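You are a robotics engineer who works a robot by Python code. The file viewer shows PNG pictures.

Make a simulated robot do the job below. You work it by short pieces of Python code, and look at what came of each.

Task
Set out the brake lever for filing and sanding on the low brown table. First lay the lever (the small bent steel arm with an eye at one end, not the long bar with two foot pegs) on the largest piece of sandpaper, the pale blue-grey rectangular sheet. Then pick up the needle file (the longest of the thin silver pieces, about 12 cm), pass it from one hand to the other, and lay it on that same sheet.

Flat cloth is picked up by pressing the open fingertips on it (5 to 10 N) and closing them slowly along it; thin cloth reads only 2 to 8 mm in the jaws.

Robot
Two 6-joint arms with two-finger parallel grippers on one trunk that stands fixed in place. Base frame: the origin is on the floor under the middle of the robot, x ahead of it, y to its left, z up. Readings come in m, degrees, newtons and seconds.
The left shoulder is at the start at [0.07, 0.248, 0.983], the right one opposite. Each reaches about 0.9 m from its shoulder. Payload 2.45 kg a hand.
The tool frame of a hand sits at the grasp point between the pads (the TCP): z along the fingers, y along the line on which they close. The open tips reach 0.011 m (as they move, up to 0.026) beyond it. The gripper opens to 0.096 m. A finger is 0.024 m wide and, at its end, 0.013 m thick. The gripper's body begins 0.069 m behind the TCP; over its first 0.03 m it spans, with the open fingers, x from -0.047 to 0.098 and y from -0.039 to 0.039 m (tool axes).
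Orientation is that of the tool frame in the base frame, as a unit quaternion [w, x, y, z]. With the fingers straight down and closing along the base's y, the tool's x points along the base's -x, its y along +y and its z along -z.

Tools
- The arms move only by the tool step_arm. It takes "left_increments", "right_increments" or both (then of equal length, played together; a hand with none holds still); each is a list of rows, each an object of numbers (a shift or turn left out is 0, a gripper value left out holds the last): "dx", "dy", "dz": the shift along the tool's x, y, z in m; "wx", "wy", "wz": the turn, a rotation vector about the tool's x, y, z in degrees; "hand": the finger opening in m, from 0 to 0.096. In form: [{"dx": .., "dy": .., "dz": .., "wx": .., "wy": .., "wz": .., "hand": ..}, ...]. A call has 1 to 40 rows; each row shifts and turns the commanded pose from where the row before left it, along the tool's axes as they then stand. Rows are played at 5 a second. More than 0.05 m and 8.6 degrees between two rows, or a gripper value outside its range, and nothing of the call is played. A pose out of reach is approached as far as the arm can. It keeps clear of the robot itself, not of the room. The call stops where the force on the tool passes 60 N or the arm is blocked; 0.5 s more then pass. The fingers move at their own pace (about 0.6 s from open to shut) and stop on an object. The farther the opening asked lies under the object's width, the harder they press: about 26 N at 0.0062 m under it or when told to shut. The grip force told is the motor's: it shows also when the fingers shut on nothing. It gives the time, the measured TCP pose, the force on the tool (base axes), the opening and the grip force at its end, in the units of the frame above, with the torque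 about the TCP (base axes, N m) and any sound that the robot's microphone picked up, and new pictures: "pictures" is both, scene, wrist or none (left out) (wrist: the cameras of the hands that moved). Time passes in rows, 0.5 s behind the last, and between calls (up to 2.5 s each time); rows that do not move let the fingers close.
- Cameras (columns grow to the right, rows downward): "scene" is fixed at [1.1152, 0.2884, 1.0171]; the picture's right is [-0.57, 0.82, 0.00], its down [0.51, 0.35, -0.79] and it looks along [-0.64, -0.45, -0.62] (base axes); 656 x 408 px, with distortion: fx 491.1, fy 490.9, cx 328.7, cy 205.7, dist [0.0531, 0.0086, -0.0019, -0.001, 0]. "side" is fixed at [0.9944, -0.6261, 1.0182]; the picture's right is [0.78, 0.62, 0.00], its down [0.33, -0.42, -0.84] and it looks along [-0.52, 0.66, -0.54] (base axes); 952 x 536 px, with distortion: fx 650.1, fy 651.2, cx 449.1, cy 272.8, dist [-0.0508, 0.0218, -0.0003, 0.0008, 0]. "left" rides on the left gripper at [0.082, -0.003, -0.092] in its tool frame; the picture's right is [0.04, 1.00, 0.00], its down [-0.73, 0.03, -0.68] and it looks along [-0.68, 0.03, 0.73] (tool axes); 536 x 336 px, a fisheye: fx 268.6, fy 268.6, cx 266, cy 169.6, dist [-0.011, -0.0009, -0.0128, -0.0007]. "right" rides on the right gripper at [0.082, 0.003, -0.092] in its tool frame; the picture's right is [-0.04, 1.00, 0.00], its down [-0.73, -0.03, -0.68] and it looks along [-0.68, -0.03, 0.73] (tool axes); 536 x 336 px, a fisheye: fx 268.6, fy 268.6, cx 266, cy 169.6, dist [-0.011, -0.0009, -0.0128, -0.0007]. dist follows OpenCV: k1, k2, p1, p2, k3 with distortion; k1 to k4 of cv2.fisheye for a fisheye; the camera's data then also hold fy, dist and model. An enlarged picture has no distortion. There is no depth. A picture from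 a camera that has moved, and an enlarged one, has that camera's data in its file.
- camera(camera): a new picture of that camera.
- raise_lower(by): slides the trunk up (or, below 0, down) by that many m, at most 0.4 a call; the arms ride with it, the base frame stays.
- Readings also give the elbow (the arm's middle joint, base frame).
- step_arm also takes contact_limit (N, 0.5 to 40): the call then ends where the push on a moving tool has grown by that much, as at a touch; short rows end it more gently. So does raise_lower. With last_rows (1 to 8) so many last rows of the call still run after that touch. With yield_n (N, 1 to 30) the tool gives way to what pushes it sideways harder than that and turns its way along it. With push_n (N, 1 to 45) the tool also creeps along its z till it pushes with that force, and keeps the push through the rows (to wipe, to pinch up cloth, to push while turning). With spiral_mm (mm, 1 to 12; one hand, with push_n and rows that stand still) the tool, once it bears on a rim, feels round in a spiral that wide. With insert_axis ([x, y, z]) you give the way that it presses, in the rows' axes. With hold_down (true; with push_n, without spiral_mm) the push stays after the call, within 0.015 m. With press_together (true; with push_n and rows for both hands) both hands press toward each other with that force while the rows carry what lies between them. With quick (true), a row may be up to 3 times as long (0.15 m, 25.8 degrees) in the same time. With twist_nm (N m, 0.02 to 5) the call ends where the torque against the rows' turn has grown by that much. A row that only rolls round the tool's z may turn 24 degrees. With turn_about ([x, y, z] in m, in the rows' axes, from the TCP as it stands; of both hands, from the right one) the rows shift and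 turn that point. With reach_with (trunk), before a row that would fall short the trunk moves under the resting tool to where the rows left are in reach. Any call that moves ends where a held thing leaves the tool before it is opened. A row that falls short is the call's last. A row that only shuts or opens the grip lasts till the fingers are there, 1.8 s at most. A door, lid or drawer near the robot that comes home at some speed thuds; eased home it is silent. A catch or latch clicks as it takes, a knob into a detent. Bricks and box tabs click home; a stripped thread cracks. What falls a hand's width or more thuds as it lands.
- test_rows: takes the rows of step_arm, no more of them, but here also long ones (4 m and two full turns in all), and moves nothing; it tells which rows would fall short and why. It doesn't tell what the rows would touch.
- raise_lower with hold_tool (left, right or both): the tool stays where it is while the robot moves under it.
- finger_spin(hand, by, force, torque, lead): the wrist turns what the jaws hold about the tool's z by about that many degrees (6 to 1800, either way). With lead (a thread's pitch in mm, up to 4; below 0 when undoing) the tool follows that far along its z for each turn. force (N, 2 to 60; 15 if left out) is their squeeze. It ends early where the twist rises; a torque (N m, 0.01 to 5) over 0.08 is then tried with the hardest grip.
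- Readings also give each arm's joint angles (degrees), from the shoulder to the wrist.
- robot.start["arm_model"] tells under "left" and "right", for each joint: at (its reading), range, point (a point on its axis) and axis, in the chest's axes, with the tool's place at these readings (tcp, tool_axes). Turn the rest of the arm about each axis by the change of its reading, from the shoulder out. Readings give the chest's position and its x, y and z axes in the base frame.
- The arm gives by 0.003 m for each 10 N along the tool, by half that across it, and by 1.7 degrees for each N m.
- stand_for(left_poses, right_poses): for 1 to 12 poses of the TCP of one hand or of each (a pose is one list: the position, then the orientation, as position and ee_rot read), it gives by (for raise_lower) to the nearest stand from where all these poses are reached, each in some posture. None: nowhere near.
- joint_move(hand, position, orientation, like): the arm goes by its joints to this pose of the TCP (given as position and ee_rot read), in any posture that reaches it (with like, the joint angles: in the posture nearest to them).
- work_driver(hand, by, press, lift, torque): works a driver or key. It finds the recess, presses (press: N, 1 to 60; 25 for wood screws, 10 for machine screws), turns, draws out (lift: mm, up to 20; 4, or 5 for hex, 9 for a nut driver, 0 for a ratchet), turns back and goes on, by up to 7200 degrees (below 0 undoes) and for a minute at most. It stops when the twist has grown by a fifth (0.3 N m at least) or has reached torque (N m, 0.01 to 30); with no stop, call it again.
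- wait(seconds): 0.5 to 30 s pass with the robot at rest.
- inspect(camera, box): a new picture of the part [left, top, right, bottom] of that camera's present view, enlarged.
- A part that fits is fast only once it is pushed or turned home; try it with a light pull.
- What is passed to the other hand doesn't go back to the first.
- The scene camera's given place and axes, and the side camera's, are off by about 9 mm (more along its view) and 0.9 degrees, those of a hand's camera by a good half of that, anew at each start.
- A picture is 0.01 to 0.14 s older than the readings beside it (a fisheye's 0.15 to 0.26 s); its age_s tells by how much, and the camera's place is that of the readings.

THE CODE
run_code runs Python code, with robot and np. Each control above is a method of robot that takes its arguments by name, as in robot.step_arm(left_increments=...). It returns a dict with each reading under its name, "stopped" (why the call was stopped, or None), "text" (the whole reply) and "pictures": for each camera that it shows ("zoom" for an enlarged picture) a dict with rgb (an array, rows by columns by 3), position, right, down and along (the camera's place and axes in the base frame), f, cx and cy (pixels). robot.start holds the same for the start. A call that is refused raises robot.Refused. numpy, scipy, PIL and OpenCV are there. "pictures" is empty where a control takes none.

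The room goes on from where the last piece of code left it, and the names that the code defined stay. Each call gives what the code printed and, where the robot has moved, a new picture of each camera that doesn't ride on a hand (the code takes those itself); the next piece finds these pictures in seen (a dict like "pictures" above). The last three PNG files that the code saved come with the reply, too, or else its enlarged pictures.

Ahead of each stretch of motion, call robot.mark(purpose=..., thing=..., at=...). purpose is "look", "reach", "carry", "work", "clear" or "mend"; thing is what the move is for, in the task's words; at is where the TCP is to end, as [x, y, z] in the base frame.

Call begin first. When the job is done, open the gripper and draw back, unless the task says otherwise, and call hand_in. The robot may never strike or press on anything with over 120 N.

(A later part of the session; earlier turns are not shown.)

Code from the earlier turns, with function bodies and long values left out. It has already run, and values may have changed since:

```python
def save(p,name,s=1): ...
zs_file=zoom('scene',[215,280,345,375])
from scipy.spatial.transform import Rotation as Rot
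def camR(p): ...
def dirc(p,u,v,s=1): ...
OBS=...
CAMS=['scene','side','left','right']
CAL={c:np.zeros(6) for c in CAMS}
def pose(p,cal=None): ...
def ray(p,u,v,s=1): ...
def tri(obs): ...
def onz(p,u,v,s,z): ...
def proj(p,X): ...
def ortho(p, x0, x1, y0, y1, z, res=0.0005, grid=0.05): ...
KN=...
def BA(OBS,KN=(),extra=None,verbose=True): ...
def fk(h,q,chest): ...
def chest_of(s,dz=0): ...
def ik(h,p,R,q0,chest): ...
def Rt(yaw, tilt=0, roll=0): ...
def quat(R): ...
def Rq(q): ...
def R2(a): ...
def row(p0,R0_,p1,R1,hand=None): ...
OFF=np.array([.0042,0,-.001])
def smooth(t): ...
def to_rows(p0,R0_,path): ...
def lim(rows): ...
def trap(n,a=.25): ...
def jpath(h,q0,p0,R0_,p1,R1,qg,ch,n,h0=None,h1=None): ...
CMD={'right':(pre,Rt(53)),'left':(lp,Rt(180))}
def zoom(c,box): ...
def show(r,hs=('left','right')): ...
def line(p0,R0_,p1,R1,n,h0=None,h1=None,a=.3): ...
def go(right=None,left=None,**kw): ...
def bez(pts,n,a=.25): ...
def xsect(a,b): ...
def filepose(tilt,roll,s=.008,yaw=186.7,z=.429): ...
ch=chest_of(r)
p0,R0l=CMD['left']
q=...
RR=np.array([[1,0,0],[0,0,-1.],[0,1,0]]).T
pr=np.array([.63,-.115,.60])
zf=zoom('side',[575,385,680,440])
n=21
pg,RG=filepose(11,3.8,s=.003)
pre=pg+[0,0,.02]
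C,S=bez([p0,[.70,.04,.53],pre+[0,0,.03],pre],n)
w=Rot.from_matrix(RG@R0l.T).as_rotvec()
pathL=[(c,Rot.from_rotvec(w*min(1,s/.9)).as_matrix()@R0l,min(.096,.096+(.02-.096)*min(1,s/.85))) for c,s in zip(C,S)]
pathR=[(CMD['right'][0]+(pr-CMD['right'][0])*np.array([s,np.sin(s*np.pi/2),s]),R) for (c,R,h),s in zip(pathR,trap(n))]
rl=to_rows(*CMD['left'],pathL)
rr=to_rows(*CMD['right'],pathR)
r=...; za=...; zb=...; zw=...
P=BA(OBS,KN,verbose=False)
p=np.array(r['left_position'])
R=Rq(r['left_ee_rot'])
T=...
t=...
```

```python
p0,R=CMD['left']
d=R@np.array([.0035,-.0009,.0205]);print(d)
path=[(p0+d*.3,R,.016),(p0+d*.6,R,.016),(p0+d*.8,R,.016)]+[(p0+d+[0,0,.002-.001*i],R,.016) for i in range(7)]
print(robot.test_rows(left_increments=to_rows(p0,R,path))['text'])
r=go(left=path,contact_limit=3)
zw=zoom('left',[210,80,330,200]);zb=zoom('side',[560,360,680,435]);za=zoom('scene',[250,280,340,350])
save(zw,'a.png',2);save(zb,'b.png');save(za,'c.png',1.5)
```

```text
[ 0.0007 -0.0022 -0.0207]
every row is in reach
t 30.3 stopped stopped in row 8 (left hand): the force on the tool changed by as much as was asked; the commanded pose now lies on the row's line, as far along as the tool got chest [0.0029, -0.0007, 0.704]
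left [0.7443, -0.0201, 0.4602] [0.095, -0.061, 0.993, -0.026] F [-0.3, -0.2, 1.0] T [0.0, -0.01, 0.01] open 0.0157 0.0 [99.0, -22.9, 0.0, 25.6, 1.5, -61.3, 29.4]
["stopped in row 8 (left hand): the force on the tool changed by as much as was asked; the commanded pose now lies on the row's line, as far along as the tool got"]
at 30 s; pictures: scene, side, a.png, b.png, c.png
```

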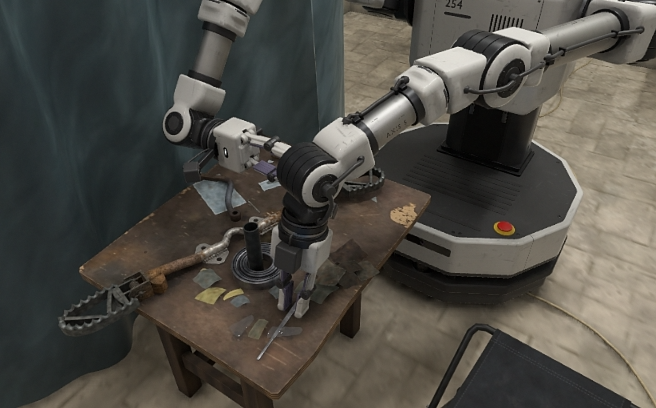

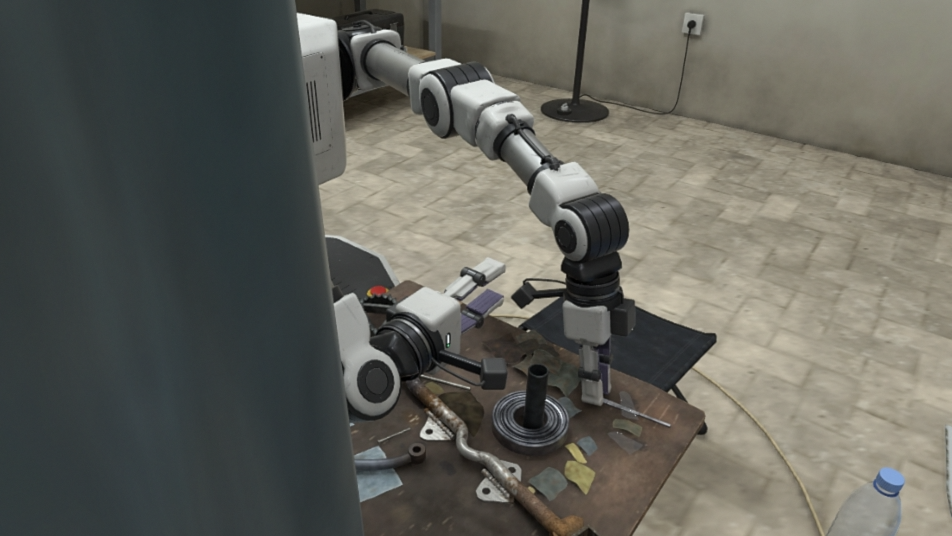

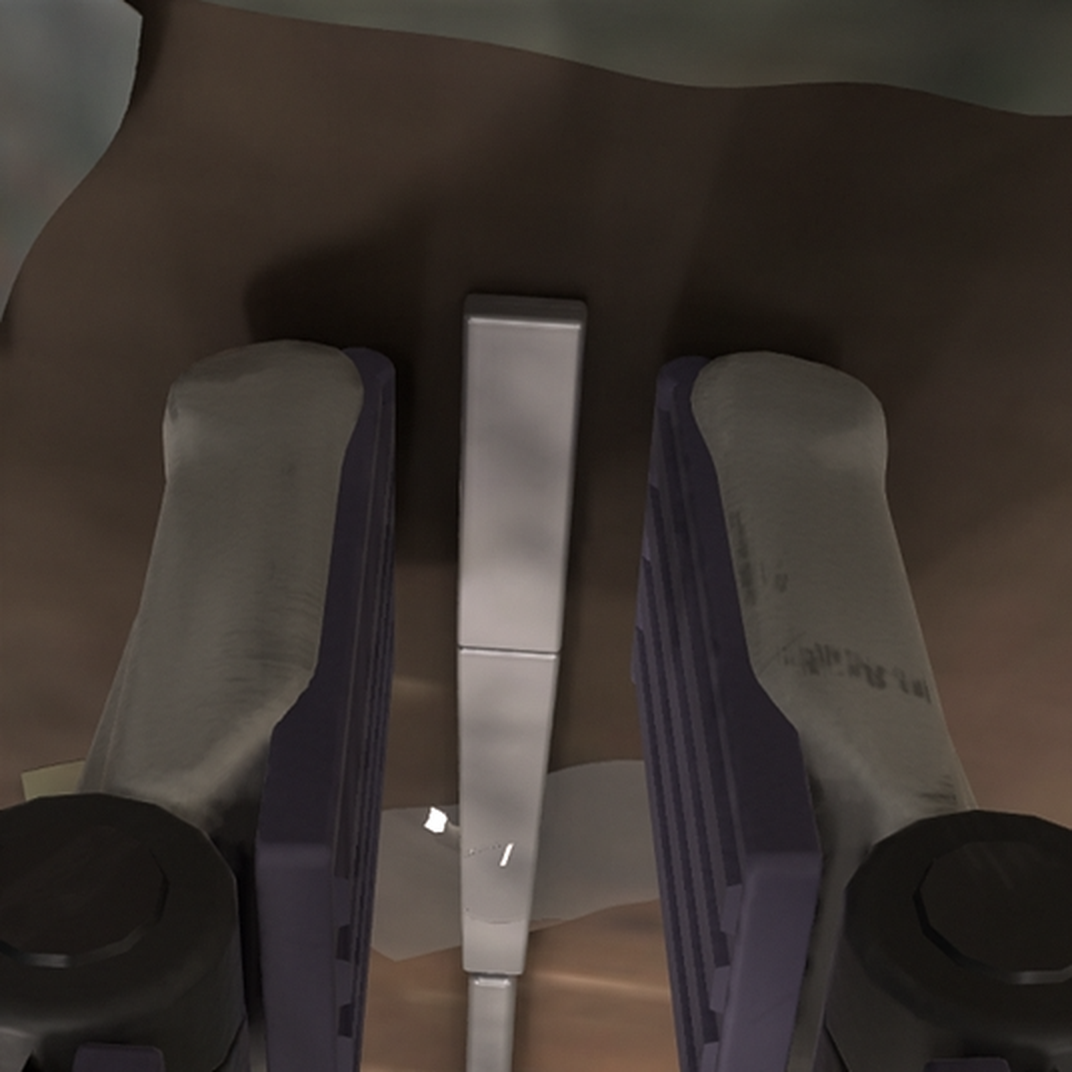

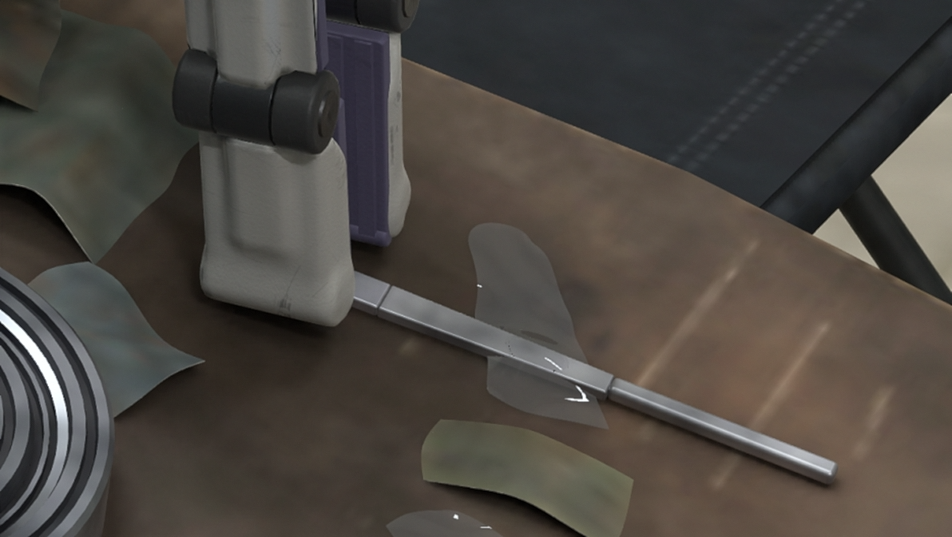

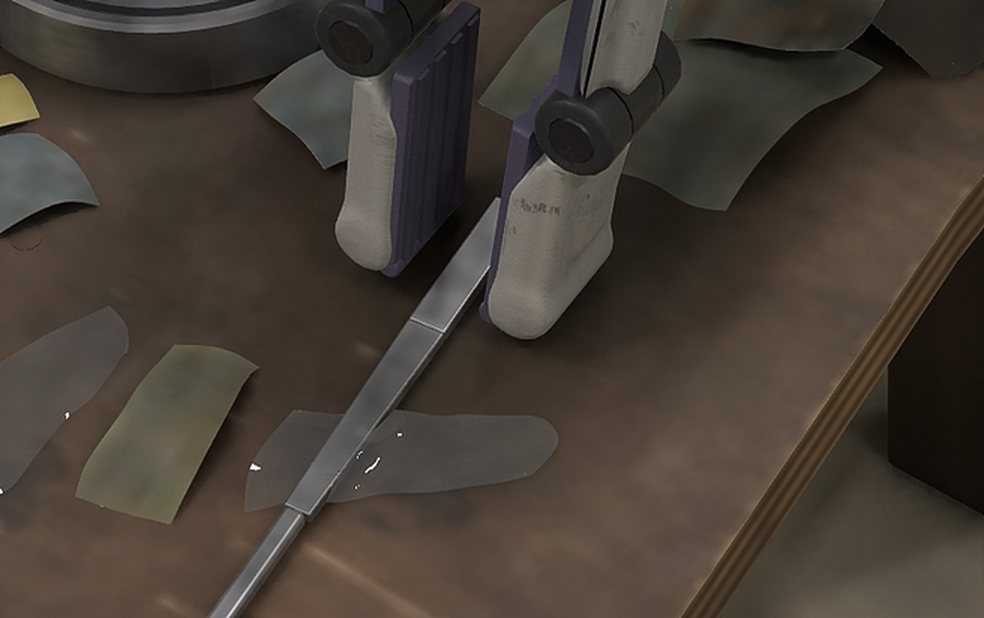

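```python
p=np.array(r['left_position']);R=Rq(r['left_ee_rot'])
T={'-y near':tri([(za,462,207,1.5),(zw,388,356,2)]),'-y far':tri([(za,398,273,1.5),(zw,394,665,2)]),'+y far':tri([(za,483,319,1.5),(zb,386,246,1)]),
'fmid':tri([(za,428,326,1.5),(zb,385,296,1),(zw,509,651,2)]),'fmid2':tri([(za,428,326,1.5),(zb,385,296,1)]),'fcorner':tri([(za,498,198,1.5),(zw,467,319,2)])}
for k,t in T.items():print(k,t,R.T@(t-p))
print('model corner',p+R@[.012,.008,.026],p+R@[.012,.021,.026],p+R@[.012,-.008,.026])
o,d=ray(zw,526,296,2);o2,d2=ray(zw,526,320,2);X=o2+d2*(.4316-o2[2])/d2[2];print('file end top',X,'bottom',o+d*(X[0]-o[0])/d[0])
Rw=robot.camera(camera='right')['pictures']['right'];Rw['cam']='right';save(Rw,'a.png',2);print(proj(Rw,P['fblade']))
```

```text
-y near [ 0.7397 -0.0302  0.4315] [ 0.011  -0.0077  0.0277]
-y far [ 0.7612 -0.027   0.4377] [-0.0114 -0.0074  0.0255]
+y far [ 0.759  -0.0102  0.4347] [-0.0109  0.0097  0.0275]
fmid [ 0.764  -0.0191  0.4322] [-0.0141  0.0005  0.0312]
fmid2 [ 0.7636 -0.0188  0.4315] [-0.0136  0.0009  0.0318]
fcorner [ 0.7352 -0.0258  0.4322] [ 0.0148 -0.0029  0.0259]
model corner [ 0.7367 -0.0147  0.432 ] [ 0.7352 -0.0018  0.4311] [ 0.7385 -0.0306  0.433 ]
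file end top [ 0.7355 -0.0229  0.4316] bottom [ 0.7355 -0.023   0.4295]
[[472.1433 -13.0616]]
at 30 s; pictures: a.png
```

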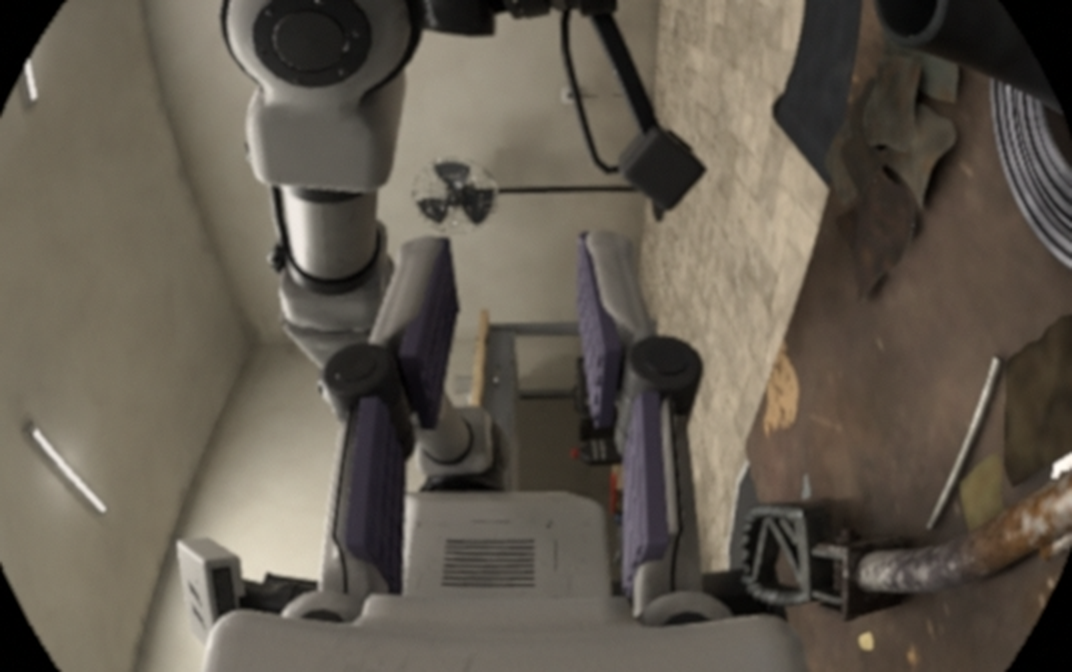

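```python
p0,R0l=CMD['left']
cor=p0+R0l@[.012,0,.026]
for tr in[(10,2.5),(10.3,2.8),(10.3,3.0),(10.5,3.2)]:
    Rn=Rt(186.9,*tr);pn=cor-Rn@[.012,0,.026]
    path=[(pn+[0,0,-.0012],Rn,.016),(pn+[0,0,-.0018],Rn,.012),(pn+[0,0,-.0022],Rn,0.),(pn+[0,0,-.0022],Rn,0.),(pn+[0,0,-.0022],Rn,0.)]
    t=robot.test_rows(left_increments=to_rows(p0,R0l,path))['text'];print(tr,t)
    if t.startswith('every') and tr[1]>=2.8: break
r=go(left=path)
zw=zoom('left',[210,80,330,200]);zb=zoom('side',[560,360,680,435]);za=zoom('scene',[250,280,340,350])
save(zw,'a.png',2);save(zb,'b.png');save(za,'c.png',1.5)
```

```text
(10, 2.5) every row is in reach
(10.3, 2.8) every row is in reach
t 31.8 stopped None chest [0.0026, -0.0007, 0.704]
left [0.7459, -0.0222, 0.4572] [0.093, -0.065, 0.993, -0.019] F [-0.9, 1.6, 3.7] T [0.03, 0.06, 0.02] open 0.0066 25.9 [96.1, -22.8, 0.0, 19.7, -0.4, -65.2, 30.5]
at 32 s; pictures: scene, side, a.png, b.png, c.png
```

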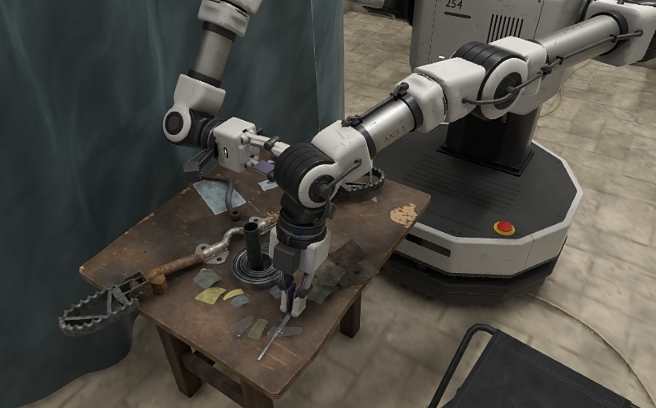

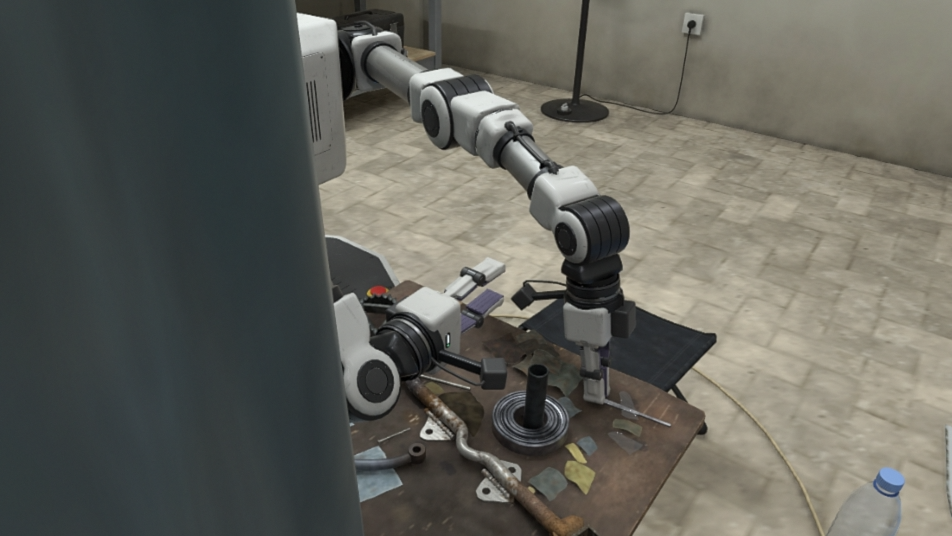

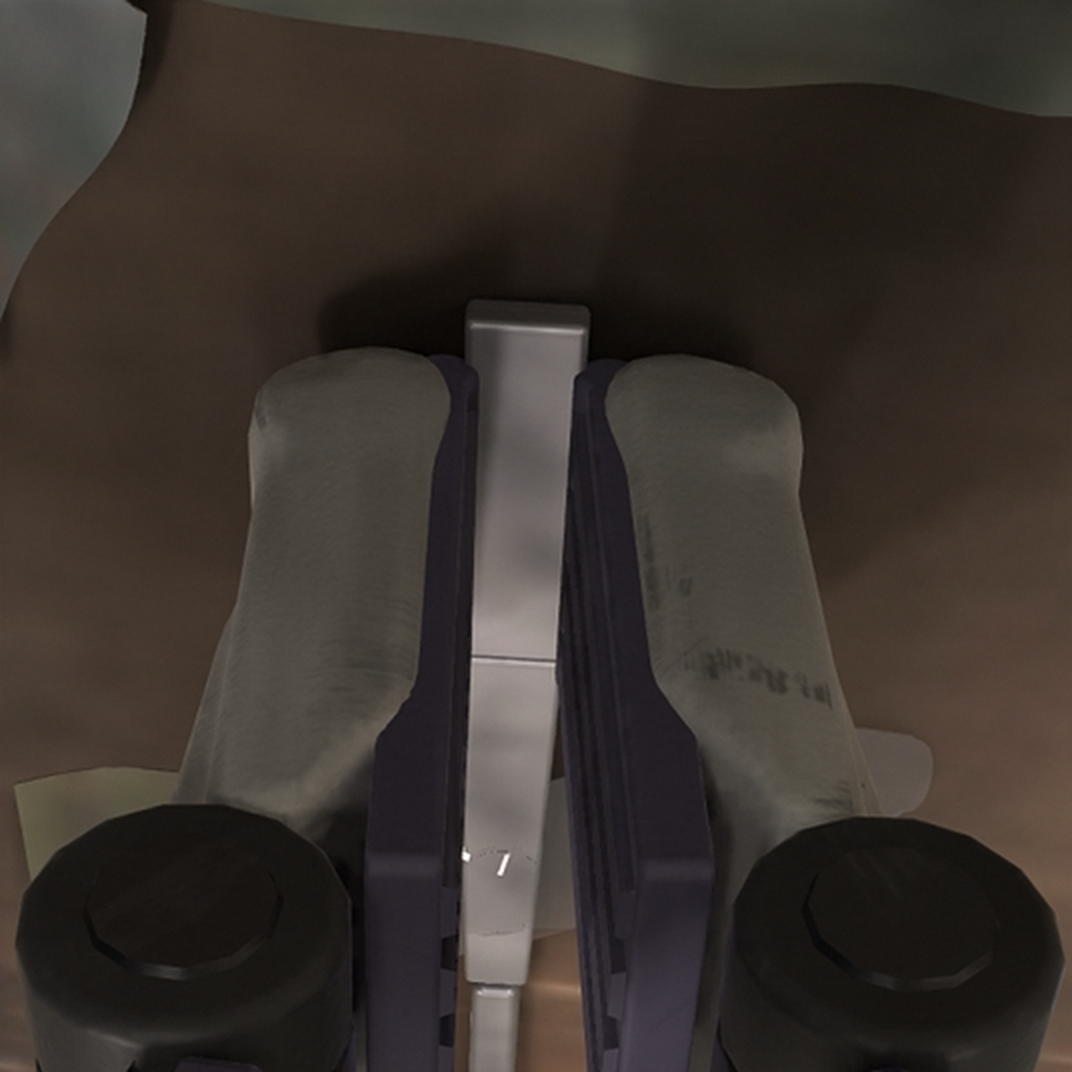

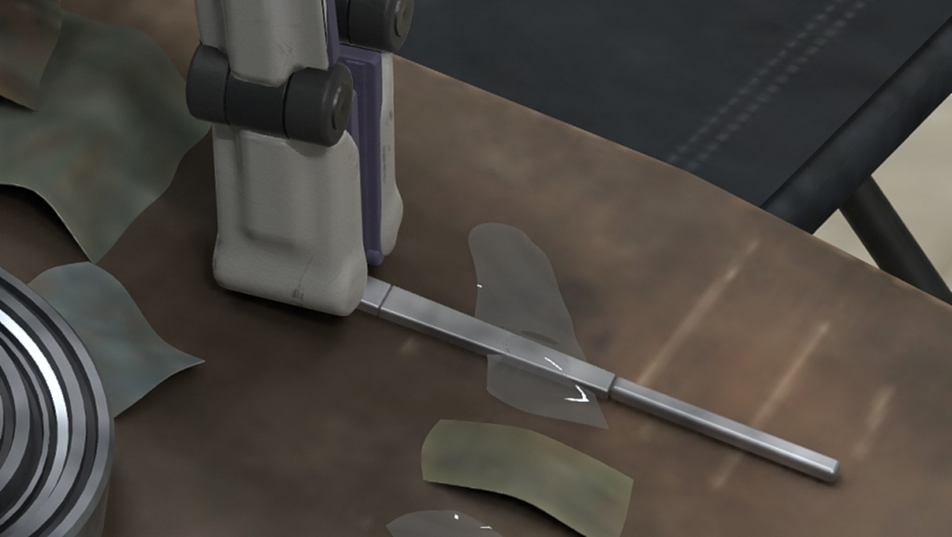

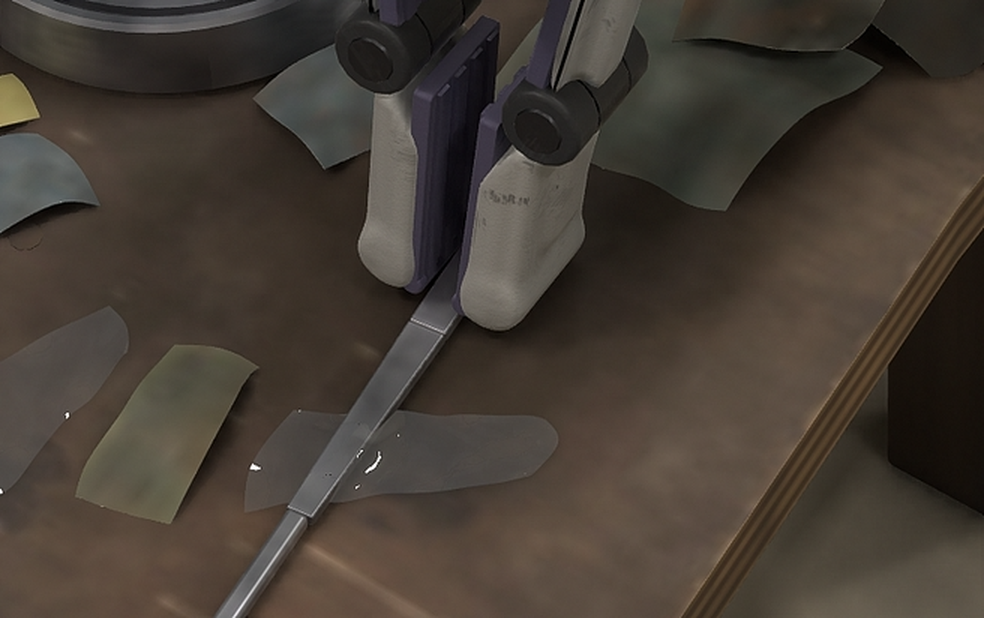

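```python
robot.mark(purpose="carry",thing="needle file",at=[.59,.025,.60])
p0,R0l=CMD['left']
p1=p0+[-.001,.001,.02];R1_=Rt(186.9,10.3,4)
path=line(p0,R0l,p1,R1_,4)
print(robot.test_rows(left_increments=to_rows(p0,R0l,path))['text'])
r=go(left=path)
zw=zoom('left',[190,60,360,230]);zb=zoom('side',[560,360,680,435]);za=zoom('scene',[235,270,345,365])
save(zw,'a.png',2);save(zb,'b.png');save(za,'c.png',1.5)
```

```text
every row is in reach
t 33.0 stopped None chest [0.0029, -0.0007, 0.704]
left [0.7424, -0.0208, 0.4747] [0.093, -0.066, 0.993, -0.03] F [0.3, 0.1, -0.2] T [0.0, 0.0, 0.02] open 0.0066 25.2 [101.7, -22.8, 0.0, 28.0, 3.1, -61.5, 29.2]
at 33 s; pictures: scene, side, a.png, b.png, c.png
```

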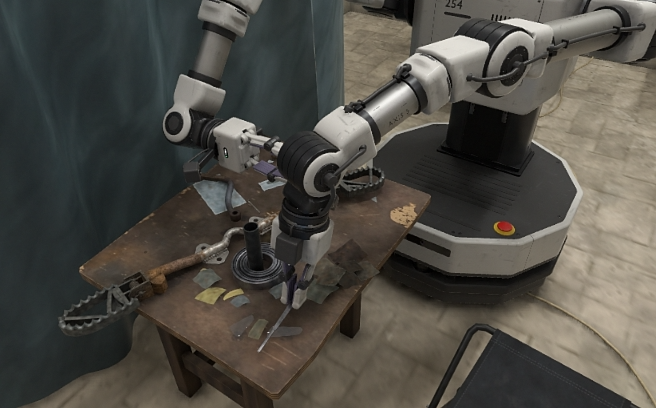

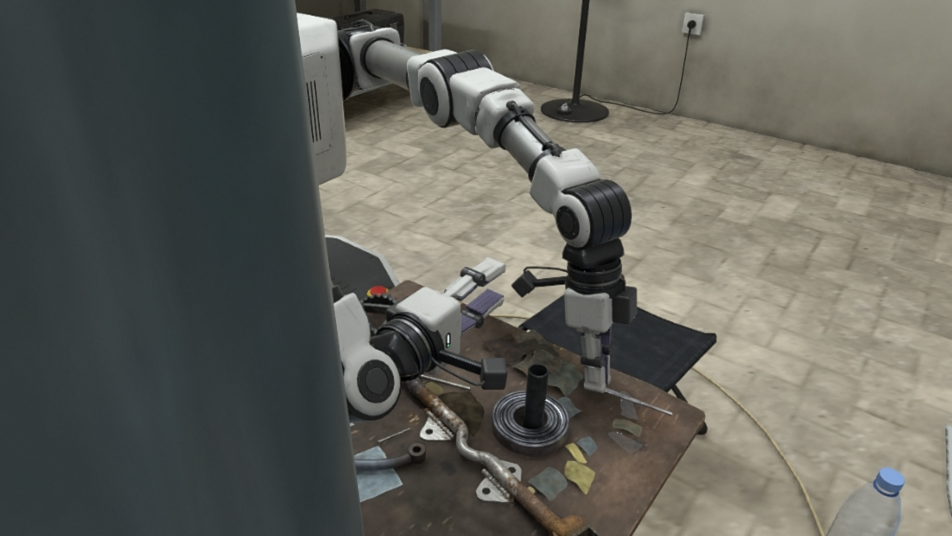

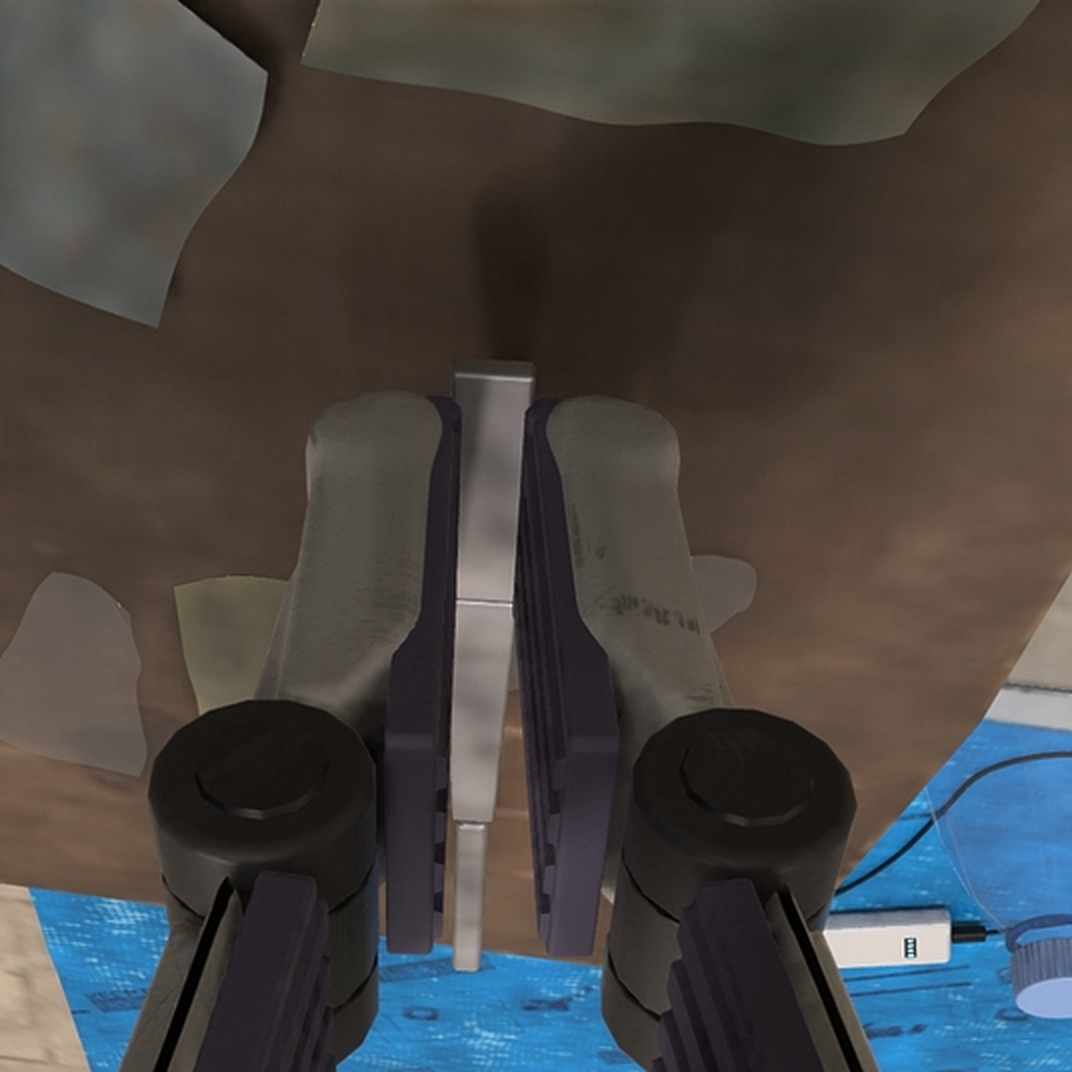

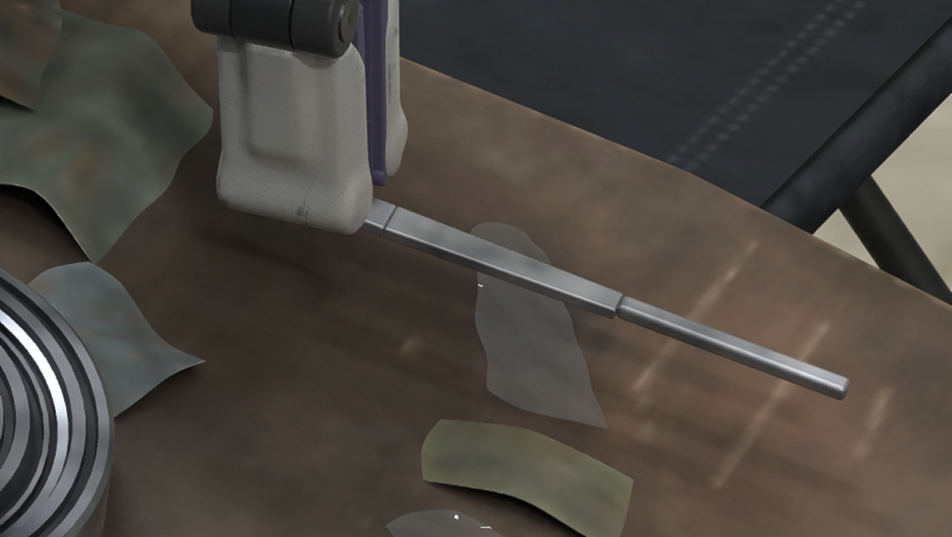

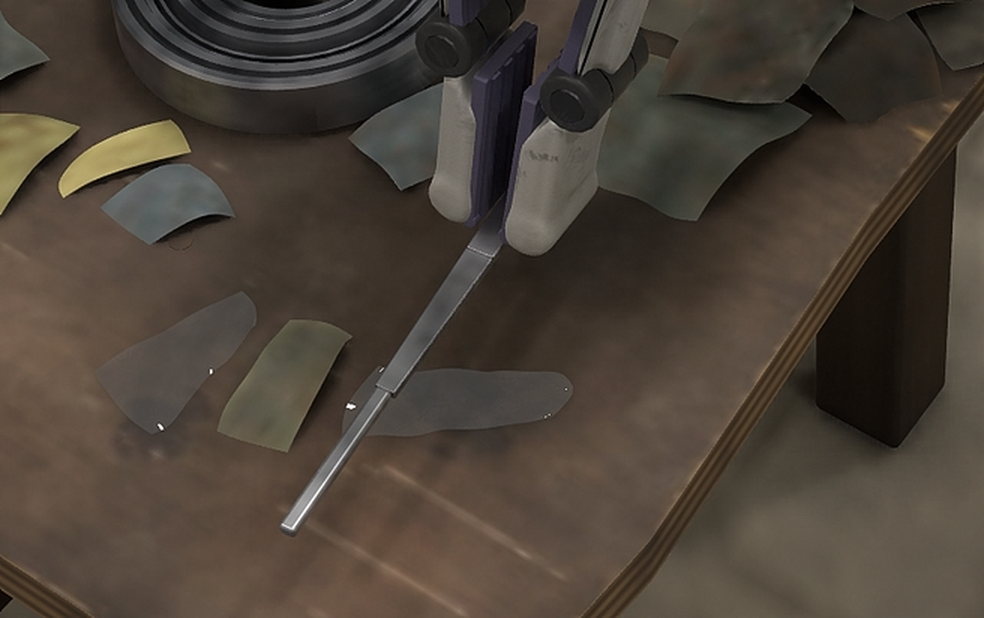

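```python
p=np.array(r['left_position']);R=Rq(r['left_ee_rot'])
F={'mid':tri([(za,480,253,1.5),(zb,390,216,1),(zw,485,602,2)]),'neck':tri([(za,386,389,1.5),(zb,619,302,1),(zw,474,821,2)]),'end':tri([(za,288,527,1.5),(zb,845,383,1),(zw,466,970,2)])}
Ft={k:R.T@(x-p) for k,x in F.items()};print(F,Ft)
p0,R0l=CMD['left']
RH=Rt(180,10.3,90);pH=np.array([.573,-.05,.60])-RH@[.0155,0,.027];print(pH)
n=17
C,S=bez([p0,p0+[-.01,.012,.06],pH+[.06,.02,0],pH],n)
w=Rot.from_matrix(RH@R0l.T).as_rotvec()
path=[(c,Rot.from_rotvec(w*s).as_matrix()@R0l) for c,s in zip(C,S)]
rl=to_rows(p0,R0l,path);print(lim(rl));t=robot.test_rows(left_increments=rl)['text'];print(t)
z={'dx':0.}
t2=robot.test_rows(left_increments=rl+[z,z],right_increments=[z]*n+[{'dz':.025},{'dz':.02}])['text'];print(t2)
if t.startswith('every') and t2.startswith('every'):
    robot.mark(purpose="carry",thing="needle file",at=pH.tolist())
    r=go(left=path)
    zw=zoom('left',[190,60,360,230]);zb=zoom('side',[455,205,595,305]);za=zoom('scene',[245,120,345,200])
    save(zw,'a.png',2);save(zb,'b.png');save(za,'c.png',1.5)
```

```text
{'mid': array([ 0.7616, -0.0181,  0.449 ]), 'neck': array([ 0.803 , -0.0125,  0.4489]), 'end': array([ 0.8421, -0.0073,  0.4494])} {'mid': array([-0.0145,  0.0021,  0.0287]), 'neck': array([-0.0555,  0.0025,  0.0364]), 'end': array([-0.0944,  0.0027,  0.043 ])}
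[ 0.5834 -0.0207  0.6   ]
(17, np.float64(0.0166), np.float64(6.66))
every row is in reach
every row is in reach
t 37.5 stopped None chest [0.0027, -0.0004, 0.704]
left [0.5821, -0.0216, 0.5975] [-0.066, 0.061, -0.702, 0.706] F [-0.5, -0.1, -0.7] T [0.02, 0.01, 0.0] open 0.0066 25.6 [122.4, -10.9, 0.0, 100.7, 110.4, -88.5, -68.7]
at 37 s; pictures: scene, side, a.png, b.png, c.png
```

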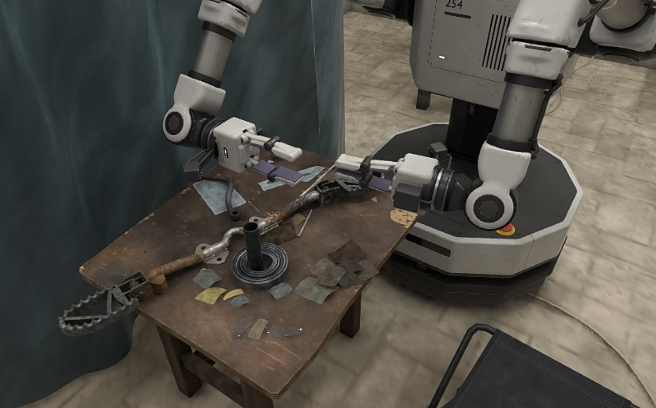

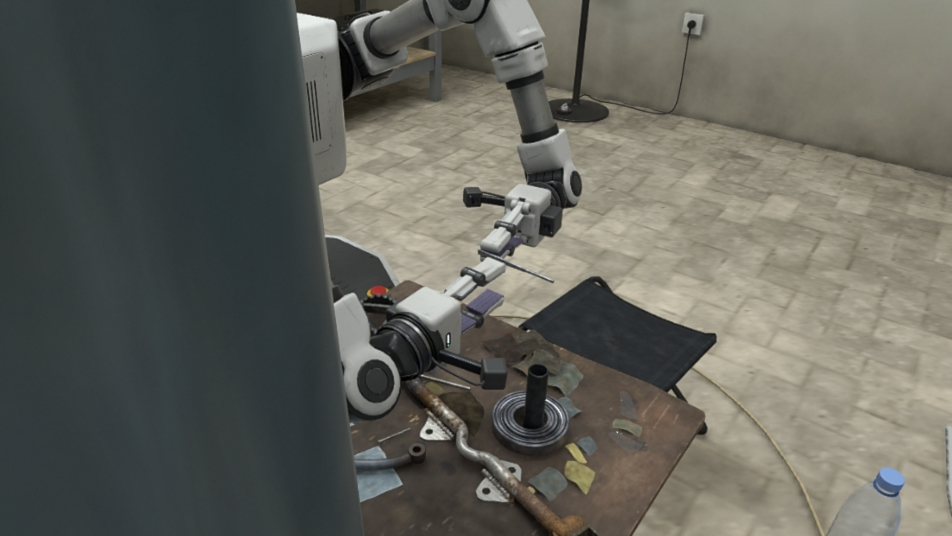

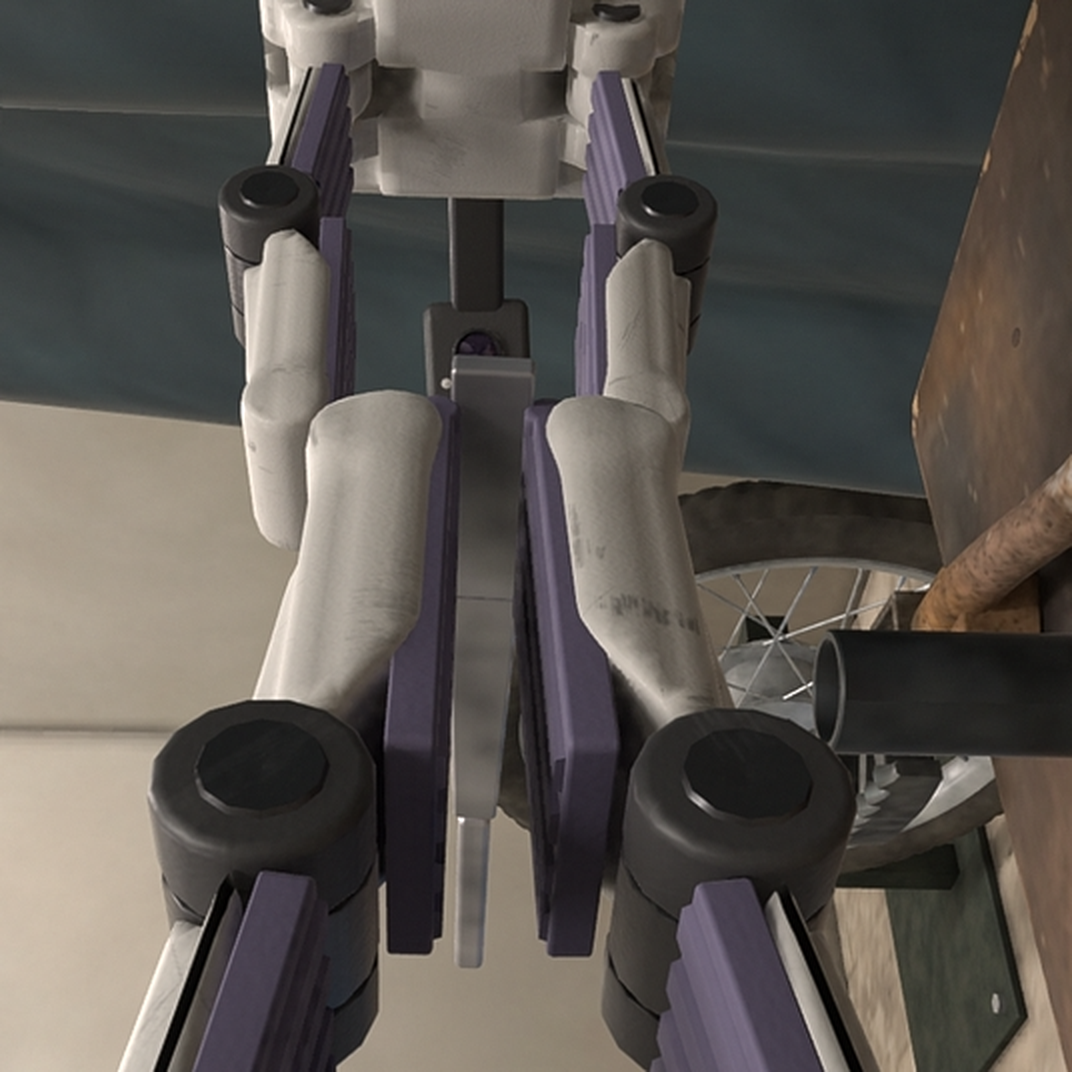

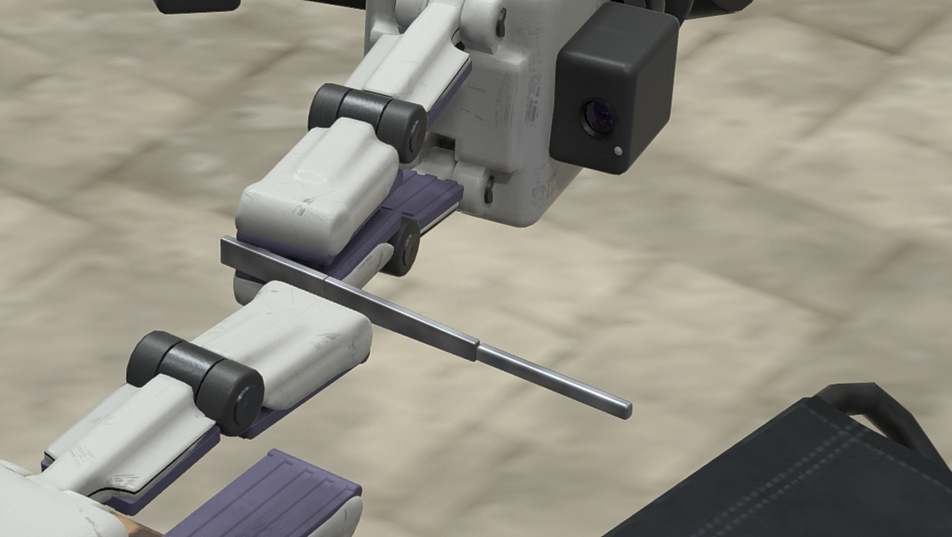

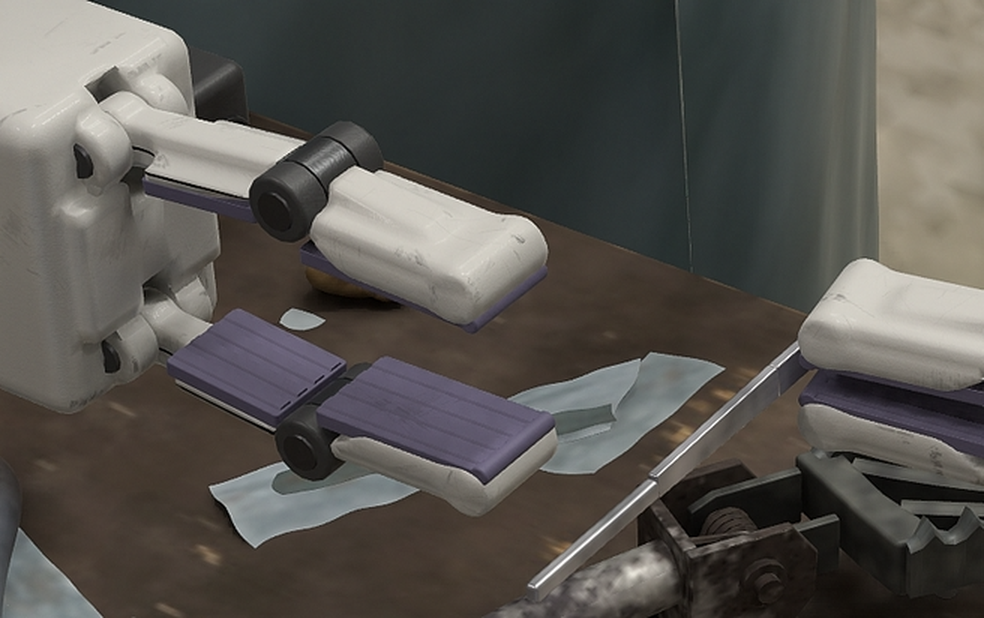

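```python
zr1=zoom('right',[190,30,350,210]);save(zr1,'a.png',2)
p=np.array(r['right_position']);R=Rq(r['right_ee_rot'])
F={'mid_top':tri([(za,774,364,1.5),(zb,326,277,1)]),'neck_top':tri([(za,654,477,1.5),(zb,478,342,1)]),'end_top':tri([(za,532,585,1.5),(zb,629,404,1)]),
'padlow+x':tri([(za,487,477,1.5),(zb,361,486,1)]),'padlow-x':tri([(za,552,416,1.5),(zb,273,449,1)])}
for k,x in F.items():print(k,x,R.T@(x-p))
print(p,CMD['right'][0])
```

```text
mid_top [ 0.6009 -0.0471  0.6001] [-0.0289 -0.0002  0.07  ]
neck_top [ 0.6429 -0.0466  0.5985] [0.0131 0.0014 0.0703]
end_top [ 0.6824 -0.0465  0.598 ] [0.0526 0.0018 0.0703]
padlow+x [ 0.6412 -0.0888  0.5806] [0.0113 0.0192 0.0281]
padlow-x [ 0.6179 -0.0899  0.5812] [-0.0121  0.0187  0.0271]
[ 0.6301 -0.117   0.5998] [ 0.63  -0.115  0.6  ]
at 37 s; pictures: a.png
```

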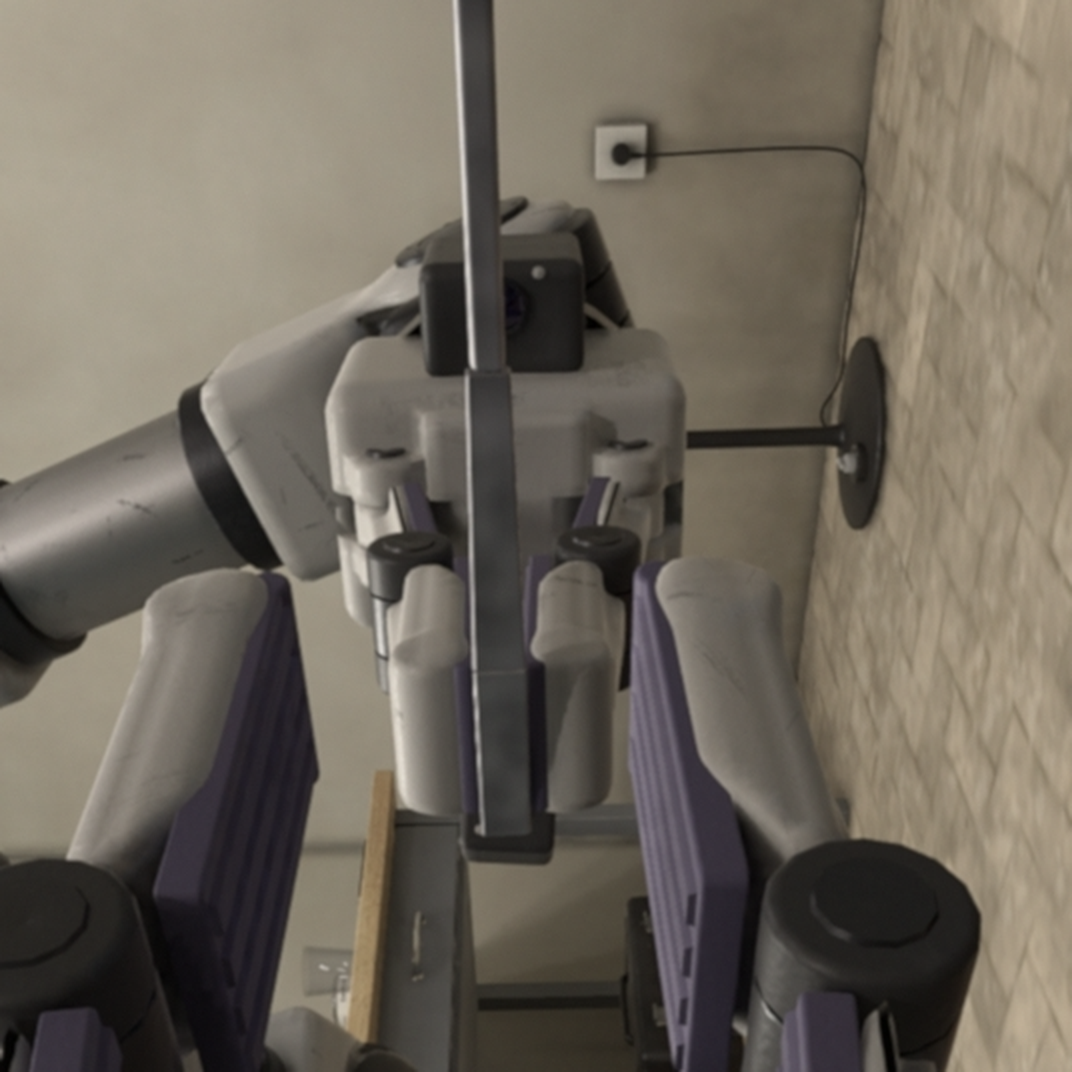

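```python
def tplane(pic,uv,s,p,R,ax,val):
    o,d=ray(pic,*uv,s);o=R.T@(o-p);d=R.T@d;return o+d*(val-o[ax])/d[ax]
a=[tplane(zr1,uv,2,p,R,2,.025) for uv in[(289,585),(635,576),(318,775),(629,768)]];b=[tplane(zr1,uv,2,p,R,2,.0665) for uv in[(489,371),(499,672)]]
print(a,b);dy=np.mean(b,0)[1]-np.mean(a,0)[1];print(dy)
p0,R0r=CMD['right']
p1=p0+R0r@[-.002,(dy+.001)/2,.045]
robot.mark(purpose="reach",thing="needle file",at=p1.tolist())
r=go(right=line(p0,R0r,p1,R0r,6,.032,.018))
zw=zoom('right',[200,70,320,200]);zb=zoom('side',[465,225,575,295]);za=zoom('scene',[285,140,365,205])
save(zw,'a.png',2);save(zb,'b.png');save(za,'c.png',1.5)
```

```text
[array([ 0.0155, -0.0141,  0.025 ]), array([0.0155, 0.018 , 0.025 ]), array([-0.0073, -0.0141,  0.025 ]), array([-0.0073,  0.018 ,  0.025 ])] [array([0.0172, 0.0041, 0.0665]), array([-0.0242,  0.0039,  0.0665])]
0.0020424961853502755
t 38.9 stopped None chest [0.0027, -0.0002, 0.704]
right [0.6266, -0.0719, 0.5965] [0.708, -0.706, 0.0, 0.003] F [0.4, -0.5, 0.5] T [0.0, 0.03, -0.05] open 0.0184 0.0 [115.5, 3.7, 0.0, 80.5, 86.2, -90.9, 124.9]
at 39 s; pictures: scene, side, a.png, b.png, c.png
```

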